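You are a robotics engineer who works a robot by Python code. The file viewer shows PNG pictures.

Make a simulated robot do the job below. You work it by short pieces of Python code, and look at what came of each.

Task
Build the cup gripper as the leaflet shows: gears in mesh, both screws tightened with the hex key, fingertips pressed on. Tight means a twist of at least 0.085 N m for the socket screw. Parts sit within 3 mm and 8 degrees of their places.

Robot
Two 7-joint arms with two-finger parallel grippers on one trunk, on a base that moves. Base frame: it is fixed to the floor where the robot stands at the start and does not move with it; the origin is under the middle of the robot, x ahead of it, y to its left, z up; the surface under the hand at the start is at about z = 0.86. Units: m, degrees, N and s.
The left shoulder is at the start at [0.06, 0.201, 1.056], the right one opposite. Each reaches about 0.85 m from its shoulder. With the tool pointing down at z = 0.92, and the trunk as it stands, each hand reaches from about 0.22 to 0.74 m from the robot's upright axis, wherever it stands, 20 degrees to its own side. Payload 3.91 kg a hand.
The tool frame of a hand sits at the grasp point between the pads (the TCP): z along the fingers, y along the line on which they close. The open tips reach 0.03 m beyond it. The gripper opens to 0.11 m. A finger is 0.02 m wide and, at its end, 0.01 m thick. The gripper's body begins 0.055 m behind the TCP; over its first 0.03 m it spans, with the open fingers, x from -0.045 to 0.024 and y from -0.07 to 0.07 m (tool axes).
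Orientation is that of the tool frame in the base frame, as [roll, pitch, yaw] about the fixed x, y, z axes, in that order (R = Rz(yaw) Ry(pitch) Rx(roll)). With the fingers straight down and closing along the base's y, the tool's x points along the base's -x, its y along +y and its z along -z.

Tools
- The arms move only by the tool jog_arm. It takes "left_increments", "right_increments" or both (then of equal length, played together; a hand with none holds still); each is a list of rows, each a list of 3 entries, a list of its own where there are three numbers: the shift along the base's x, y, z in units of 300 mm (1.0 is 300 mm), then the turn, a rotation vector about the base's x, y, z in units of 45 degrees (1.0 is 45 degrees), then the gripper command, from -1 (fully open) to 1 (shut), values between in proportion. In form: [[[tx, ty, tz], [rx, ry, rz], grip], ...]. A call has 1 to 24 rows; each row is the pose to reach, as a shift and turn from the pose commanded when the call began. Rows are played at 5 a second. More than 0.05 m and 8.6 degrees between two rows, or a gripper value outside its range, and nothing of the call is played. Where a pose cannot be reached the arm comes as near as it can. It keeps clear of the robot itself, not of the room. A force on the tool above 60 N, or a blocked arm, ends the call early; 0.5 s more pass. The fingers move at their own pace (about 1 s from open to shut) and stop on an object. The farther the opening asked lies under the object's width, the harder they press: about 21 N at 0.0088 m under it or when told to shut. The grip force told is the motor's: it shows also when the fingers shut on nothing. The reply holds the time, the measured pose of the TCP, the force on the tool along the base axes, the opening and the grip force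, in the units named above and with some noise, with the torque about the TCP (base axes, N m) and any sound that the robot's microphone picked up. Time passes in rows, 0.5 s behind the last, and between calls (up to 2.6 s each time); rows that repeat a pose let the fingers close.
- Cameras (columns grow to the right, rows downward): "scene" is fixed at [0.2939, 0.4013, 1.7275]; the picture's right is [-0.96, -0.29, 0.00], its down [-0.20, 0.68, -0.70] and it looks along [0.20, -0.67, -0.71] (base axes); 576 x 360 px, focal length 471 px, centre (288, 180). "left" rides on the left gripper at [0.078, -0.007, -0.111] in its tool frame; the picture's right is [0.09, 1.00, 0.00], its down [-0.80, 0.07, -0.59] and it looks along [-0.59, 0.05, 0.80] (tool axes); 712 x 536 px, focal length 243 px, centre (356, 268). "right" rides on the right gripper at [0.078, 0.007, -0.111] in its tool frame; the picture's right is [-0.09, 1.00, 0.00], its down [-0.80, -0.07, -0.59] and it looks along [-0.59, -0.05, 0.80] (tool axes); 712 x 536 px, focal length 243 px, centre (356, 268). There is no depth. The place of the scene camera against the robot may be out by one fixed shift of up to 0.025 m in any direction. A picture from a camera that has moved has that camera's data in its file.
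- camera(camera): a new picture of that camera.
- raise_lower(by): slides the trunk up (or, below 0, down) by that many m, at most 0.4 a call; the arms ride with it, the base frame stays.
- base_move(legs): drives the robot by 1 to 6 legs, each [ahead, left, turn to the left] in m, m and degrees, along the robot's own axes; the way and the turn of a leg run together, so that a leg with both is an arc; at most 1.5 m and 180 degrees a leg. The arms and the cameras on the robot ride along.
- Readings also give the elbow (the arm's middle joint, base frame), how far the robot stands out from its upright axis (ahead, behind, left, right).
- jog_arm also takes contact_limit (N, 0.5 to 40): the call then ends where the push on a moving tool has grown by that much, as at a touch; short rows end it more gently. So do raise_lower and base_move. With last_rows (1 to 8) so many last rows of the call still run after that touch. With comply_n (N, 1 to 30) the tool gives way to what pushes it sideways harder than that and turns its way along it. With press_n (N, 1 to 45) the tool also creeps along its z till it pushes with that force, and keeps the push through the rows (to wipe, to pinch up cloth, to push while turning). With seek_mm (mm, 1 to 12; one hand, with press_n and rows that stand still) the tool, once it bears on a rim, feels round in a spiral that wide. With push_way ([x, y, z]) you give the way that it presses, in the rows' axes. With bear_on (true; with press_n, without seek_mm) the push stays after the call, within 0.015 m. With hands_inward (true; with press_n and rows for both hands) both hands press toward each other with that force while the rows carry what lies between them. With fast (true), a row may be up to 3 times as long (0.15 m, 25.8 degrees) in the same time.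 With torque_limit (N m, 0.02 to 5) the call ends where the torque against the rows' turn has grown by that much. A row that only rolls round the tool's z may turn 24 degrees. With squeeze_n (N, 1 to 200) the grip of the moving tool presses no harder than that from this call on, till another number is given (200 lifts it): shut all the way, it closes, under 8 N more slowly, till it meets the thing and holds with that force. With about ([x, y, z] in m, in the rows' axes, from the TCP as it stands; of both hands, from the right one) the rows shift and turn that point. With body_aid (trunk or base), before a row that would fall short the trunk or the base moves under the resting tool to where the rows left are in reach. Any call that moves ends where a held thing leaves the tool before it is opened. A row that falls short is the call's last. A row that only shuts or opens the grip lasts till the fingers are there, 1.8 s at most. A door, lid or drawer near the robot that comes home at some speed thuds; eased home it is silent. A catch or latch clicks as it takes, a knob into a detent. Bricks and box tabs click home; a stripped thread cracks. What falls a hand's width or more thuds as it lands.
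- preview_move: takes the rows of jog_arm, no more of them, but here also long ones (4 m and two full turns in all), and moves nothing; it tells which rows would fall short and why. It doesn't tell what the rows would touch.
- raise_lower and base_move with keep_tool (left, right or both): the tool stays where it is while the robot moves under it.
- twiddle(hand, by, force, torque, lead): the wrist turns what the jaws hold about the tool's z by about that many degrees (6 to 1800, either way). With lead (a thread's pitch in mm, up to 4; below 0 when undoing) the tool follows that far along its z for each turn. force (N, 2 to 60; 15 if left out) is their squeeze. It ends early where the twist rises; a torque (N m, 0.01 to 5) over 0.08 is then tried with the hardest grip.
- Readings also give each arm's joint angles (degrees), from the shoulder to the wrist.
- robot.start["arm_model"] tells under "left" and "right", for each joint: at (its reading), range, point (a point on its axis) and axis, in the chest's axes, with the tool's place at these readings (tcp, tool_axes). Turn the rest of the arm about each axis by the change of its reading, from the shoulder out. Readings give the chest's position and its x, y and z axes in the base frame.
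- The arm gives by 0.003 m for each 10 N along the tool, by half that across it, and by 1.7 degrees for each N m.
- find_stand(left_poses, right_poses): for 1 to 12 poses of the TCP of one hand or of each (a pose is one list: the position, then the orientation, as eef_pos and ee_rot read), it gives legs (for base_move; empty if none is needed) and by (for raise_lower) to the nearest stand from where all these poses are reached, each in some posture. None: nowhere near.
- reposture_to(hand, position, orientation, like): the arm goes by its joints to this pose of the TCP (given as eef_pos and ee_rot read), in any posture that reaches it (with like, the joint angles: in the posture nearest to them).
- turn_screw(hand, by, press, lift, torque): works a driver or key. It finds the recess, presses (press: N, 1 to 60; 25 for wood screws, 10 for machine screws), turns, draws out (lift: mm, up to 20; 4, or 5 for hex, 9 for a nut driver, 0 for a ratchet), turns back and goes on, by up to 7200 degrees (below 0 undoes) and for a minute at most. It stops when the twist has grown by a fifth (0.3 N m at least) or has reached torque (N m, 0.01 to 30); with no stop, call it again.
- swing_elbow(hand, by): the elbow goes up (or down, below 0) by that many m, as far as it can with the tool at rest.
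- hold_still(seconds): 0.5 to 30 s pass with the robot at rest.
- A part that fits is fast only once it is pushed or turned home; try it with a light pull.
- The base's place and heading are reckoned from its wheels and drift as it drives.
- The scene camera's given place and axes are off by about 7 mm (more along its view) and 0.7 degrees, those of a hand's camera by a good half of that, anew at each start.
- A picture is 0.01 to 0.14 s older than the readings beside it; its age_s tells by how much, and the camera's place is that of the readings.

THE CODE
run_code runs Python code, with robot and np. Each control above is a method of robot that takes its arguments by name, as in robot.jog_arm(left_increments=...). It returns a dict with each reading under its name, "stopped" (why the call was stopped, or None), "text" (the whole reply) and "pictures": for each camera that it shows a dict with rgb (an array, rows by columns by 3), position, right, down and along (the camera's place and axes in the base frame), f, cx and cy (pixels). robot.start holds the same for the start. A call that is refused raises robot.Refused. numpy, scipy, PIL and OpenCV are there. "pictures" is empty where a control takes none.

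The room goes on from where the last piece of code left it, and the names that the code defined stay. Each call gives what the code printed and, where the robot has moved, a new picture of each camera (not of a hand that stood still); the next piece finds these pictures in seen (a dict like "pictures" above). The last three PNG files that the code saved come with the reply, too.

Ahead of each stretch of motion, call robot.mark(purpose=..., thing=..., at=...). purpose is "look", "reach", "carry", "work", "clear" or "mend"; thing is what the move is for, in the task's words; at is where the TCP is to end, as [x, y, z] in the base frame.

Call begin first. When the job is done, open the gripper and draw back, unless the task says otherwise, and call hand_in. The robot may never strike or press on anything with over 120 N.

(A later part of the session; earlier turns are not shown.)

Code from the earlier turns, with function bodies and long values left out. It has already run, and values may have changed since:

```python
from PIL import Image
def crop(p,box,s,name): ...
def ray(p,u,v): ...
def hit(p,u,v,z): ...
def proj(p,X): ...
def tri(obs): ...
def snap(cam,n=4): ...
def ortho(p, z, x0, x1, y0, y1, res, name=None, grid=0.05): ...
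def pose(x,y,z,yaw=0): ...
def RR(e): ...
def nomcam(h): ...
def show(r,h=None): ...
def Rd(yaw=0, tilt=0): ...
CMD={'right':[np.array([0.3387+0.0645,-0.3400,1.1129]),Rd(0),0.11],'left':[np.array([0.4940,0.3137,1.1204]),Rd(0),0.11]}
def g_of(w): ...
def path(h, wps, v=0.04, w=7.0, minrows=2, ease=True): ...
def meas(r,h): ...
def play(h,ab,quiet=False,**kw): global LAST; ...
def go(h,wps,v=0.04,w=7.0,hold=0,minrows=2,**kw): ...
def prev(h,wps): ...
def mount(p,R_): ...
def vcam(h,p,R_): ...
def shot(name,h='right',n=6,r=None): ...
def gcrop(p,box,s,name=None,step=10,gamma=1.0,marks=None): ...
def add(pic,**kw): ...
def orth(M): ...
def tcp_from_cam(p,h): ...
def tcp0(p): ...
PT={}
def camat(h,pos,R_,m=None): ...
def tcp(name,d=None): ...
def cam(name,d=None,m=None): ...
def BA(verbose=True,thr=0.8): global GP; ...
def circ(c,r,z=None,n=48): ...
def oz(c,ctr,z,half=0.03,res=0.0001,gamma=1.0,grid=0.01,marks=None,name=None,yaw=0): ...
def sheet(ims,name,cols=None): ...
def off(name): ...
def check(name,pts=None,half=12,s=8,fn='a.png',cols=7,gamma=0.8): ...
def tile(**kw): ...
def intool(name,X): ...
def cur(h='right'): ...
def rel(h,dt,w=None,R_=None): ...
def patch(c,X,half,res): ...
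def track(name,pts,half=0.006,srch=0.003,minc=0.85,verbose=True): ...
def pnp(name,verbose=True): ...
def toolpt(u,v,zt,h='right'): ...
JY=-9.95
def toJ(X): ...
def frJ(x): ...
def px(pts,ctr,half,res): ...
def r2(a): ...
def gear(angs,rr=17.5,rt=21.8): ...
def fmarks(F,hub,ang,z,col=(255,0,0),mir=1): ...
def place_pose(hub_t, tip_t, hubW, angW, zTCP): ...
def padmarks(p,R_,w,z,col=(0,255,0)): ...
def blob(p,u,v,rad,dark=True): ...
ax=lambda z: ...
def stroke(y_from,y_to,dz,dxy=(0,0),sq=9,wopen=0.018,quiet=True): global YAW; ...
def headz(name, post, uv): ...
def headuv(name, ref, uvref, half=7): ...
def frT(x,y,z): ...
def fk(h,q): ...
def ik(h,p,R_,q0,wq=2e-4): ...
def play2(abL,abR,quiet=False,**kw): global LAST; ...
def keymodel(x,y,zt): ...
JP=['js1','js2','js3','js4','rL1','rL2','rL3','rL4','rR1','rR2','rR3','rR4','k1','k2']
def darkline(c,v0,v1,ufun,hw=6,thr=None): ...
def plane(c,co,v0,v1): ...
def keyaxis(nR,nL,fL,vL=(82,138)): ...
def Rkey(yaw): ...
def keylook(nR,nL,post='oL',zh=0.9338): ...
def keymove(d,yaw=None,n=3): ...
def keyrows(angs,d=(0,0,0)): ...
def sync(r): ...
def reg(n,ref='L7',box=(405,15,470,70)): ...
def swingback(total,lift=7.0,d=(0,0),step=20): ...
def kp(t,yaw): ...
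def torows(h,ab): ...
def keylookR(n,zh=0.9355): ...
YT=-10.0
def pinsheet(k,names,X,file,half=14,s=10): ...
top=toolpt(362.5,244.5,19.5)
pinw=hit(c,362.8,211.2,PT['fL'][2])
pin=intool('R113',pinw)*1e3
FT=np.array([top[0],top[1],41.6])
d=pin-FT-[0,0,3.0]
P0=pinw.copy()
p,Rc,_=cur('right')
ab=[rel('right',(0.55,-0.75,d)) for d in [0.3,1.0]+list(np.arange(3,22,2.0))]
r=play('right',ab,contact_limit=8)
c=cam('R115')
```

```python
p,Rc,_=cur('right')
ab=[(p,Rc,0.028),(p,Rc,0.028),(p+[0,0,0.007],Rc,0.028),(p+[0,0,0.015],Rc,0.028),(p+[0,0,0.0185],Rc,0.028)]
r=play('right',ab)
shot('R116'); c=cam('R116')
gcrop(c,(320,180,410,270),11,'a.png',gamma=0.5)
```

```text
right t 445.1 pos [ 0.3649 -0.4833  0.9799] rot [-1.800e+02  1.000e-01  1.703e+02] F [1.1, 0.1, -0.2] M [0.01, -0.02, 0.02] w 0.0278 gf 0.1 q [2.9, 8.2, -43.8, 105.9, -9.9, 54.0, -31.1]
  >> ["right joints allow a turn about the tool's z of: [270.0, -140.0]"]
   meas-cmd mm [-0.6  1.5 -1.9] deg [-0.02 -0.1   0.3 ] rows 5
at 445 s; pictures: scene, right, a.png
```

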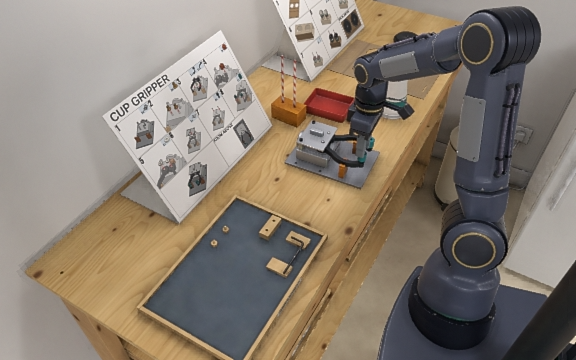

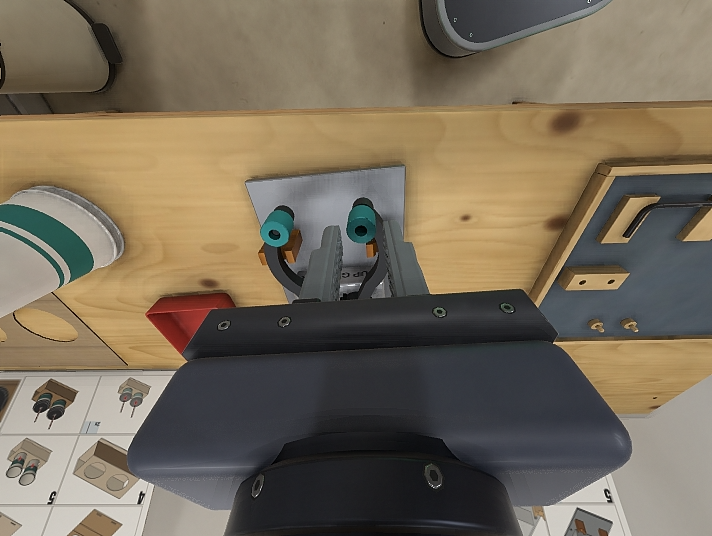

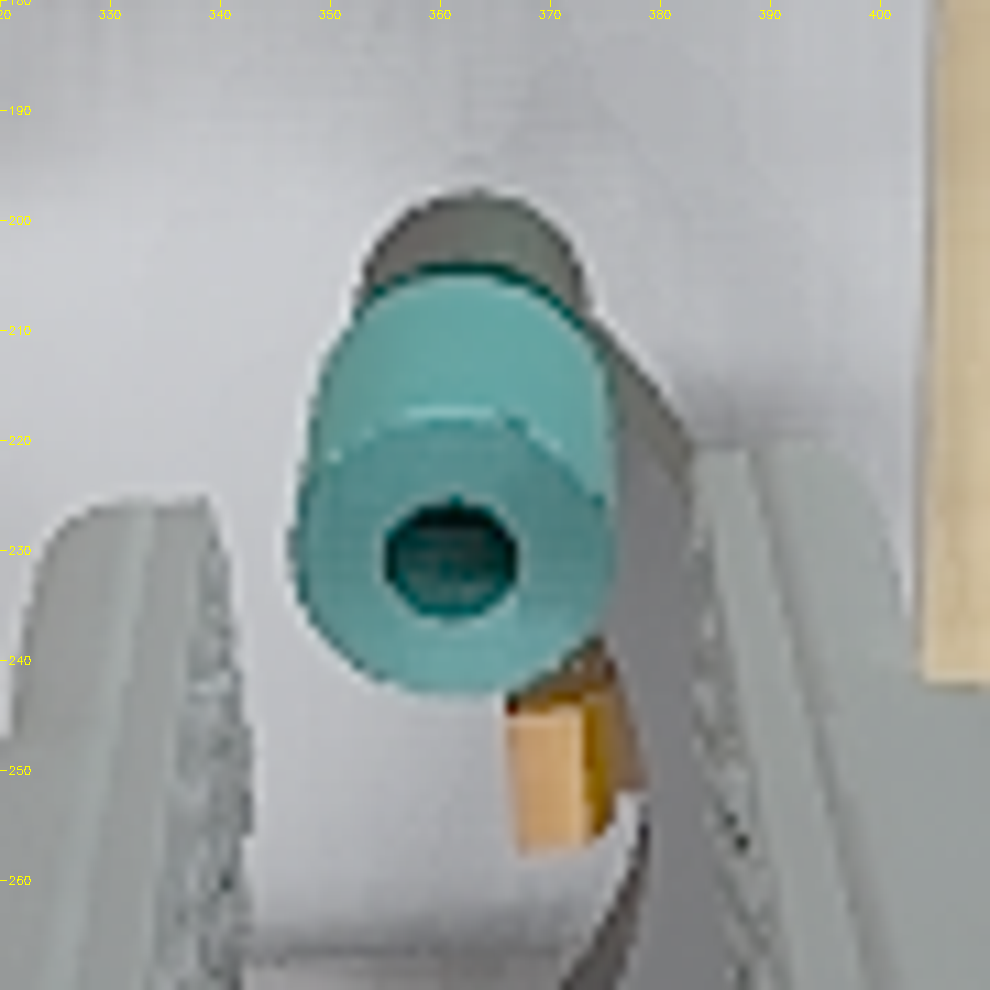

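```python
p,Rc,_=cur('right')
ab=[(p+[0,0,-0.0005],Rc,0.012),(p+[0,-0.0003,-0.002],Rc,0.0),(p+[0,-0.0005,-0.0035],Rc,0.0),(p+[0,-0.0005,-0.0045],Rc,0.0)]
r=play('right',ab)
p,Rc,_=cur('right')
r=play('right',[(p,Rc,0.0)]*14,press_n=28)
print([l for l in r['text'].split('\n') if 'mean' in l or 'heard' in l])
shot('R117'); c=cam('R117'); track('R117',JP+['tipR'],half=0.006); pnp('R117')
gcrop(c,(320,180,410,270),11,'a.png',gamma=0.5)
```

```text
right t 446.8 pos [ 0.3662 -0.4828  0.9757] rot [1.800e+02 1.000e-01 1.702e+02] F [0.2, 0.8, 2.6] M [0.05, 0.0, -0.01] w 0.0002 gf 16.5 q [3.3, 8.9, -43.8, 106.2, -9.6, 53.1, -31.4]
  >> ["right joints allow a turn about the tool's z of: [260.0, -140.0]"]
   meas-cmd mm [ 0.7  2.5 -1.6] deg [-0.02 -0.1   0.2 ] rows 4
right t 449.7 pos [ 0.3655 -0.4821  0.9686] rot [179.9   0.4 170.1] F [-1.6, -0.9, 26.5] M [0.22, -0.02, 0.0] w 0.0002 gf 16.8 q [4.5, 10.1, -43.5, 106.5, -8.1, 51.4, -32.8]
  >> ["right joints allow a turn about the tool's z of: [260.0, -140.0]", 'heard: snap']
   meas-cmd mm [-0.   3.2 -8.7] deg [ 0.03 -0.41  0.1 ] rows 14
['left_mean force: [0.04, -0.15, 0.11]', 'right_mean force: [-1.36, -0.19, 22.4]', 'heard: snap']
R117 tracked ['js1', 'rR2', 'k1', 'tipR']
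R117 dp [ 0.44 -1.35  0.16] [-0.03  0.05  0.06] rms 0.32 {} | tcp [ 0.3665 -0.4833  0.9693] off [ 0.99  1.92 -8.01] [-0.03 -0.4   0.19]
at 450 s; pictures: scene, right, a.png
```

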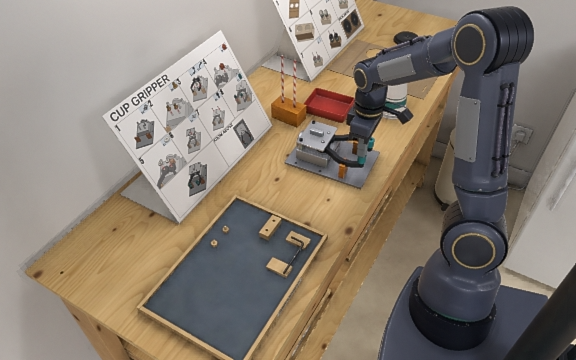

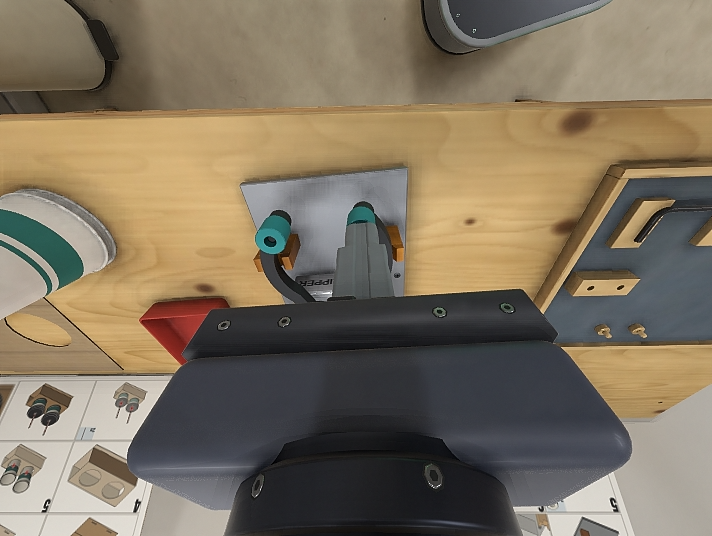

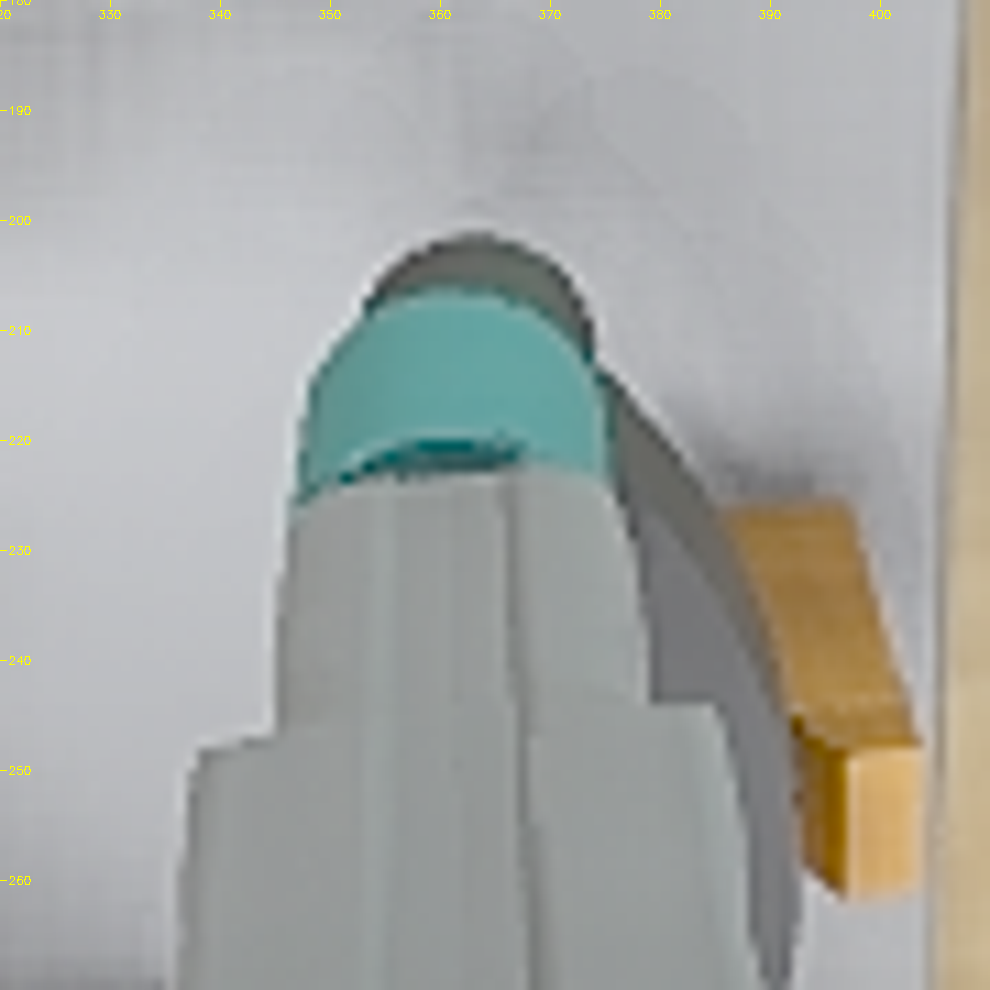

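```python
CMD['right'][0]=CMD['right'][0]+[0,0,-0.0087-0.0105]
p,Rc,_=cur('right')
robot.mark(purpose='clear',thing='fingertip',at=[float(p[0]),float(p[1]),1.0])
ab=[(p+[0,0,0.006],Rc,0.0),(p+[0,0,0.014],Rc,0.0),(p+[0,0,0.026],Rc,0.025),(p+[0,0,0.04],Rc,0.05)]
r=play('right',ab)
shot('R118',n=8); c=cam('R118'); track('R118',JP+['tipR'],half=0.006); pnp('R118')
gcrop(c,(255,175,405,275),10,'a.png',gamma=0.55)
```

```text
right t 451.1 pos [ 0.3661 -0.4825  0.9981] rot [-179.9    0.   170.3] F [-1.0, -0.9, -0.1] M [-0.03, -0.02, -0.02] w 0.0501 gf 0.0 q [1.6, 6.0, -43.2, 104.6, -12.1, 57.3, -29.0]
  >> ["right joints allow a turn about the tool's z of: [270.0, -140.0]"]
   meas-cmd mm [ 0.6  2.8 -0. ] deg [-0.1   0.02  0.3 ] rows 4
R118 tracked ['js1', 'rR2', 'k1', 'tipR']
R118 dp [-0.   -0.58  0.32] [-0.01  0.01 -0.02] rms 0.14 {} | tcp [ 0.3667 -0.4834  0.9983] off [1.19 1.89 0.24] [-0.18 -0.04  0.25]
at 451 s; pictures: scene, right, a.png
```

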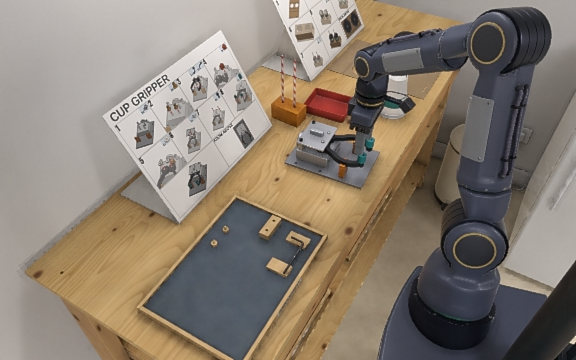

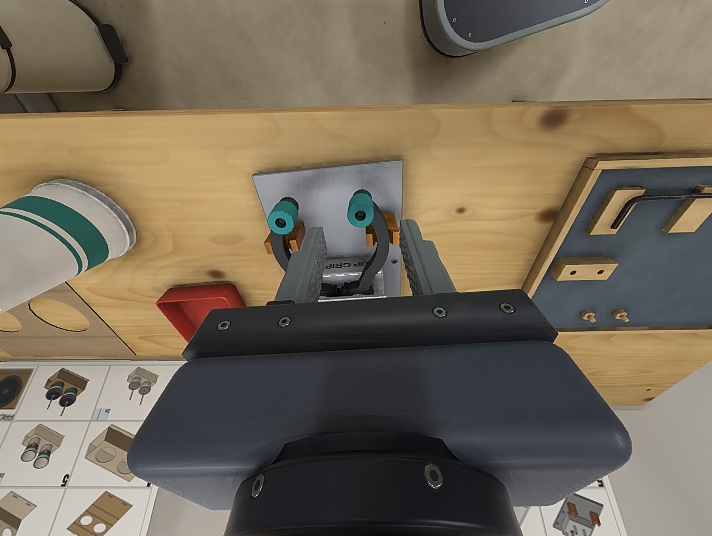

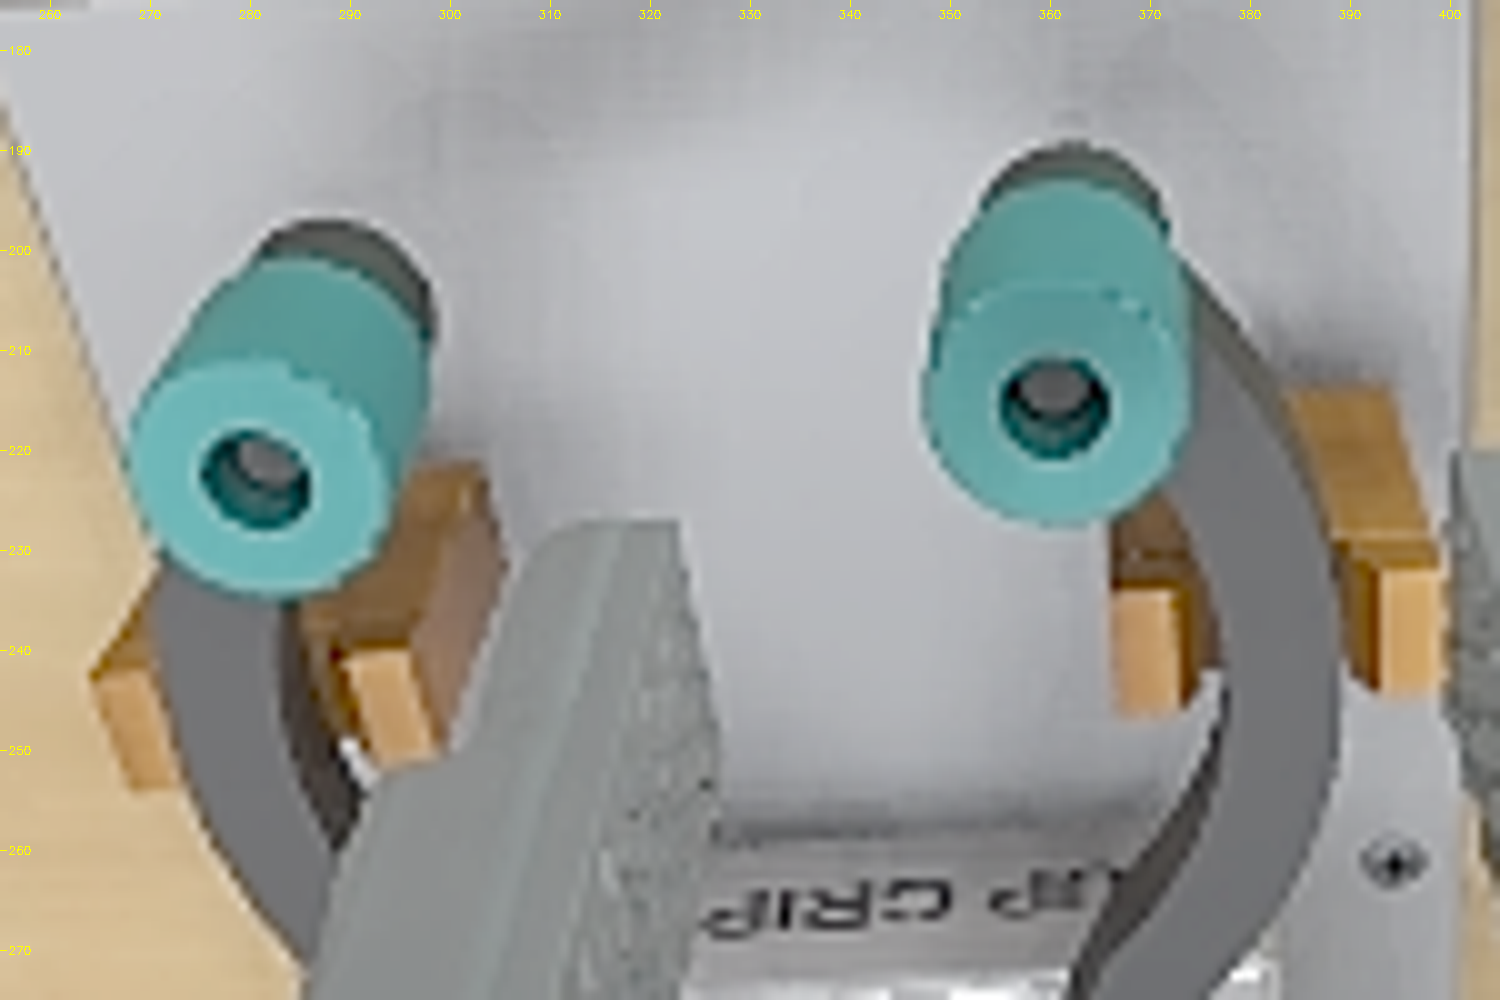

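```python
print('left tip J',toJ(hit(c,360.5,215.7,0.9385)),'right tip J',toJ(hit(c,280.6,222.9,0.9385)))
p,Rc,_=cur('right')
fin=np.array([0.45,-0.42,1.11])
robot.mark(purpose='clear',thing='cup gripper',at=[float(x) for x in fin])
r=go('right',[(p+[0.015,0.008,0.05],Rd(YT),0.08),(fin,Rd(YT),0.10)],v=0.035)
shot('R119',n=10); c=cam('R119'); track('R119',JP,half=0.006); pnp('R119')
q=proj(c,frJ([-30,0,920])); print(q)
gcrop(c,(int(q[0])-85,int(q[1])-95,int(q[0])+85,int(q[1])+85),6,'a.png',gamma=0.7,step=20)
s=snap('scene',10); gcrop(s,(265,95,405,200),9,'b.png',gamma=0.8,step=20)
s0=robot.start['pictures']['scene']['rgb']
Image.fromarray(np.vstack([np.array(Image.fromarray(x).resize((1152,720),Image.BICUBIC)) for x in (s0,s['rgb'])])).save('c.png')
```

```text
left tip J [-112.10765081   31.88107481  938.5       ] right tip J [-111.56799345  -32.08881003  938.5       ]
right t 453.4 pos [ 0.4508 -0.4184  1.1105] rot [-180.     0.2  170.1] F [-0.1, 0.2, 0.6] M [0.0, 0.01, 0.01] w 0.0997 gf 0.0 q [-10.5, 6.5, -33.4, 87.9, -15.2, 78.9, -10.8]
  >> ["right joints allow a turn about the tool's z of: [240.0, -160.0]"]
   meas-cmd mm [0.8 1.6 0.5] deg [-0.03 -0.2   0.1 ] rows 7
R119 tracked ['js1', 'js2', 'rL2', 'k1', 'k2']
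R119 dp [-0.04 -0.23 -0.08] [-0.04  0.   -0.  ] rms 0.1 {} | tcp [ 0.4513 -0.4188  1.1101] off [1.27 1.16 0.06] [-0.11 -0.22  0.1 ]
[273.23440487 185.52449593]
at 453 s; pictures: scene, right, a.png, b.png, c.png
```

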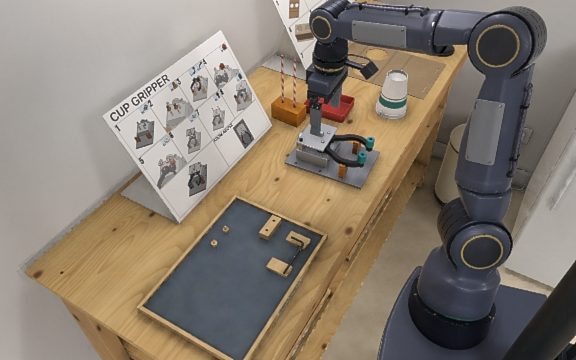

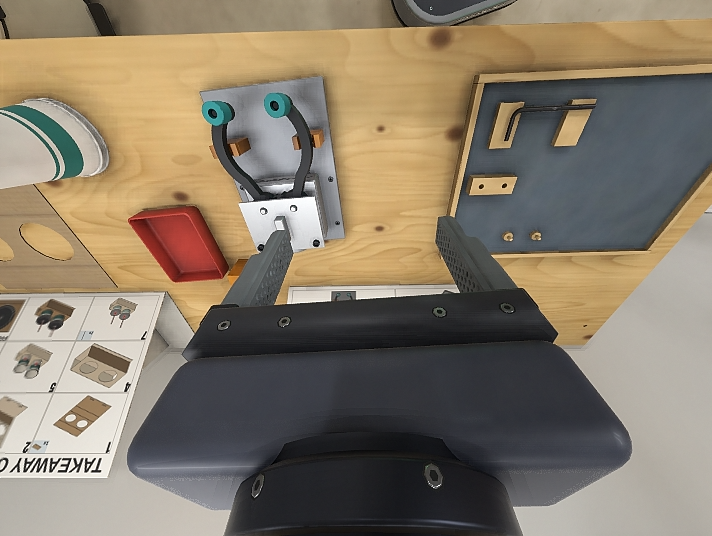

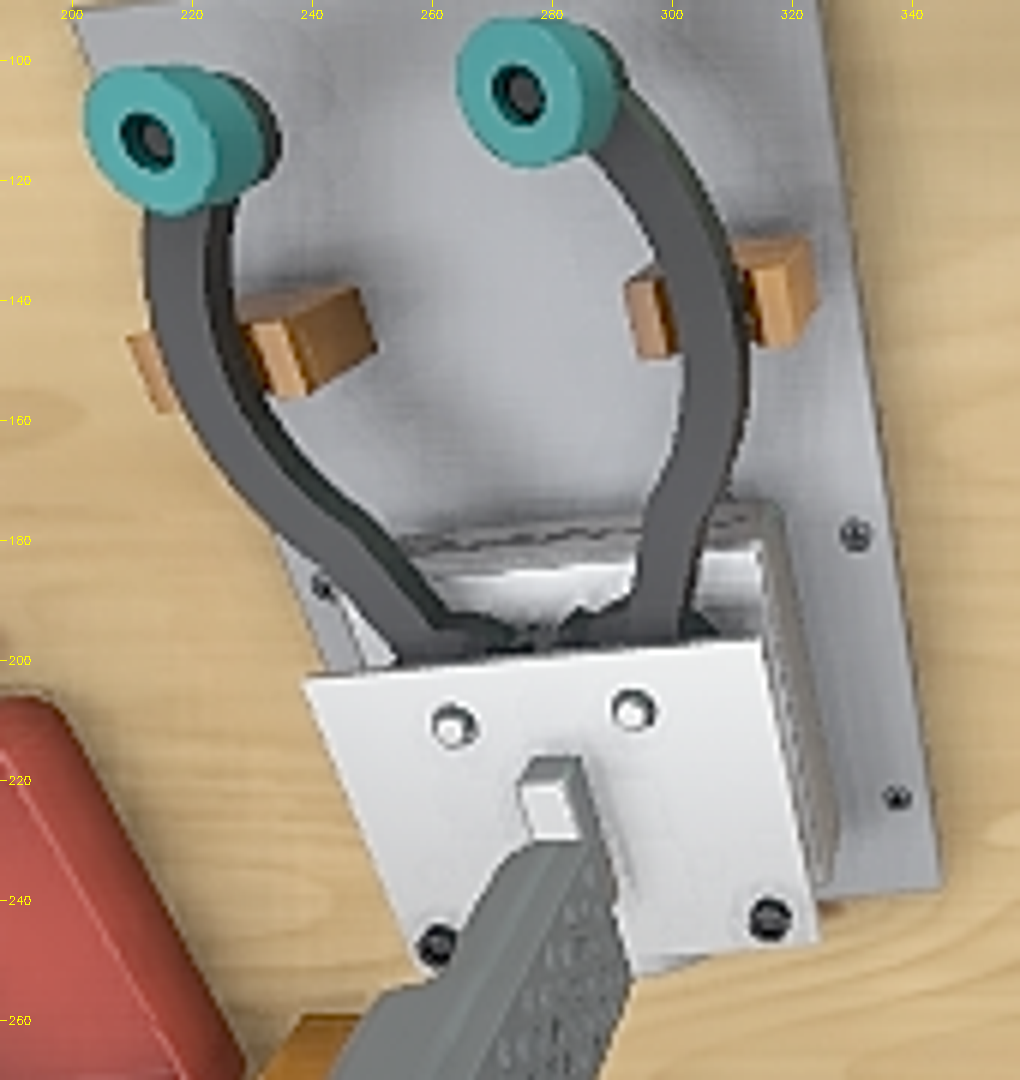

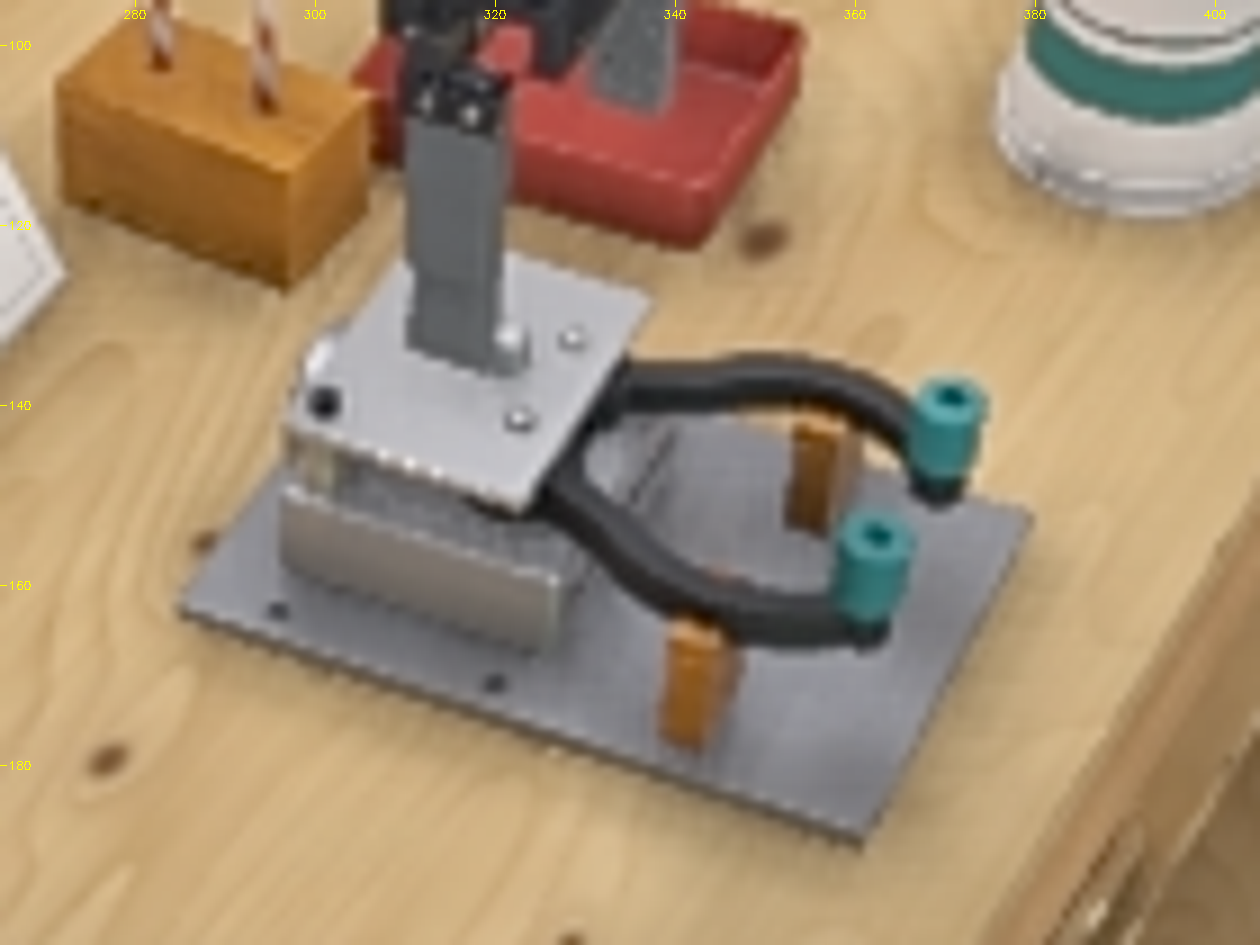

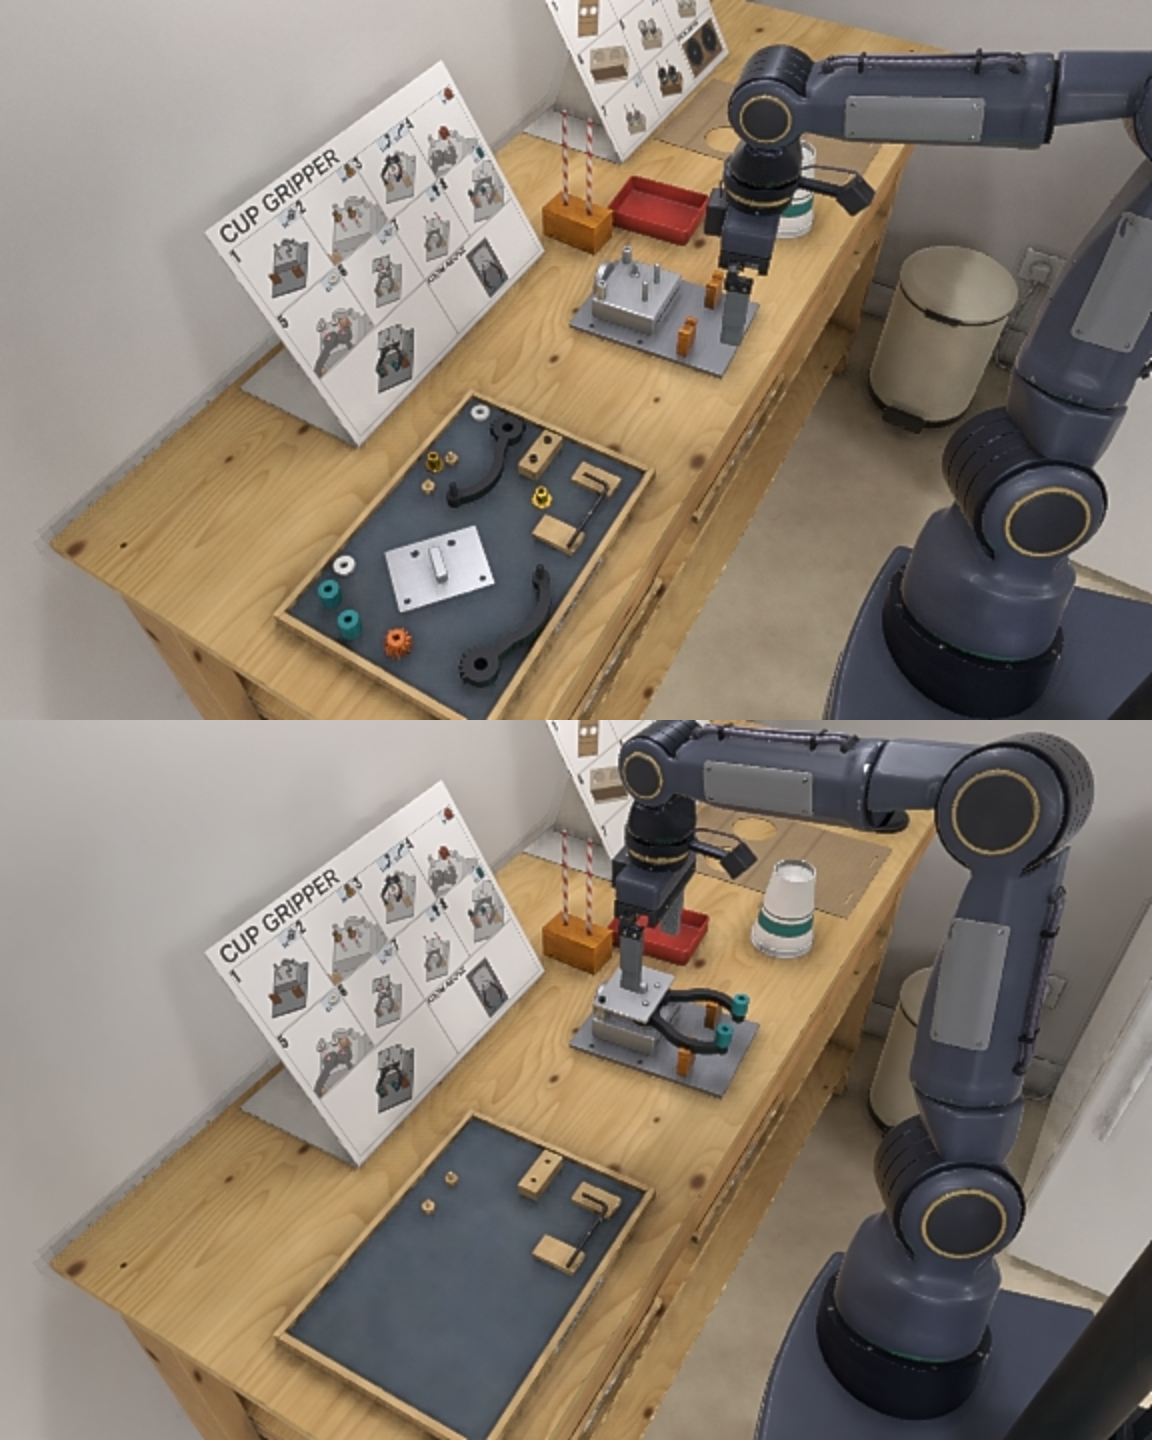

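```python
ctr=frJ([5,0,0])
A=[oz(cam(n),ctr,0.9282,half=0.06,res=0.0002,gamma=0.8,yaw=JY,grid=0.02) for n in ('R99','R119')]
ctr=frJ([-65,0,0])
B=[oz(cam(n),ctr,0.917,half=0.06,res=0.0002,gamma=0.7,yaw=JY,grid=0.02) for n in ('R99','R119')]
Image.fromarray(np.vstack([np.hstack(A),np.hstack(B)])).save('a.png')
```

```text
at 453 s; pictures: a.png
```

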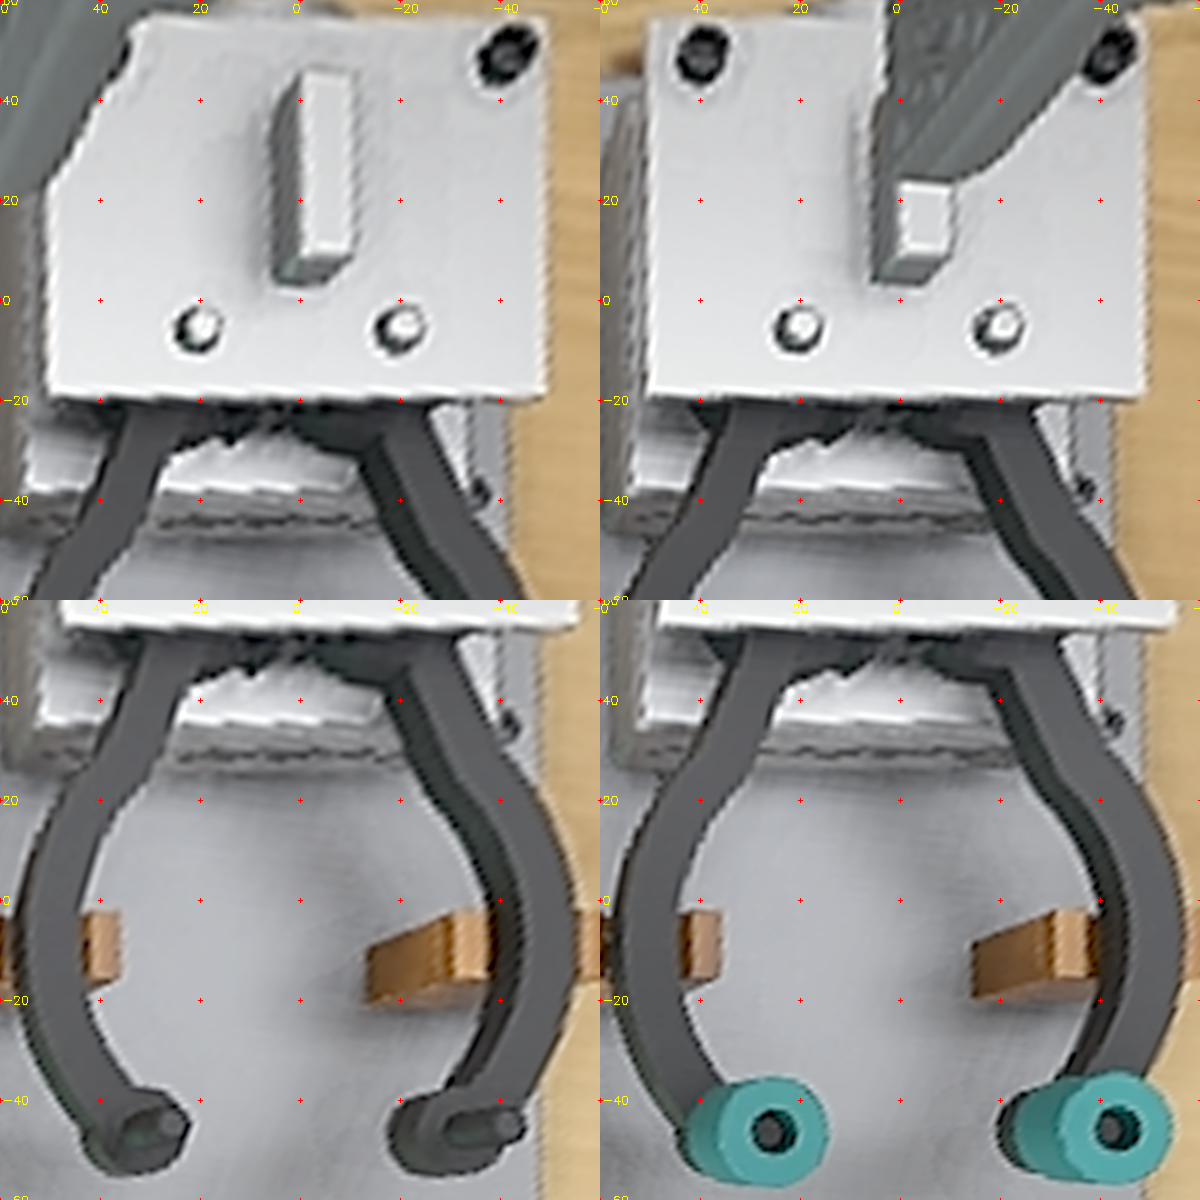

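Request:
hand_in()

```text
Handed in.
```

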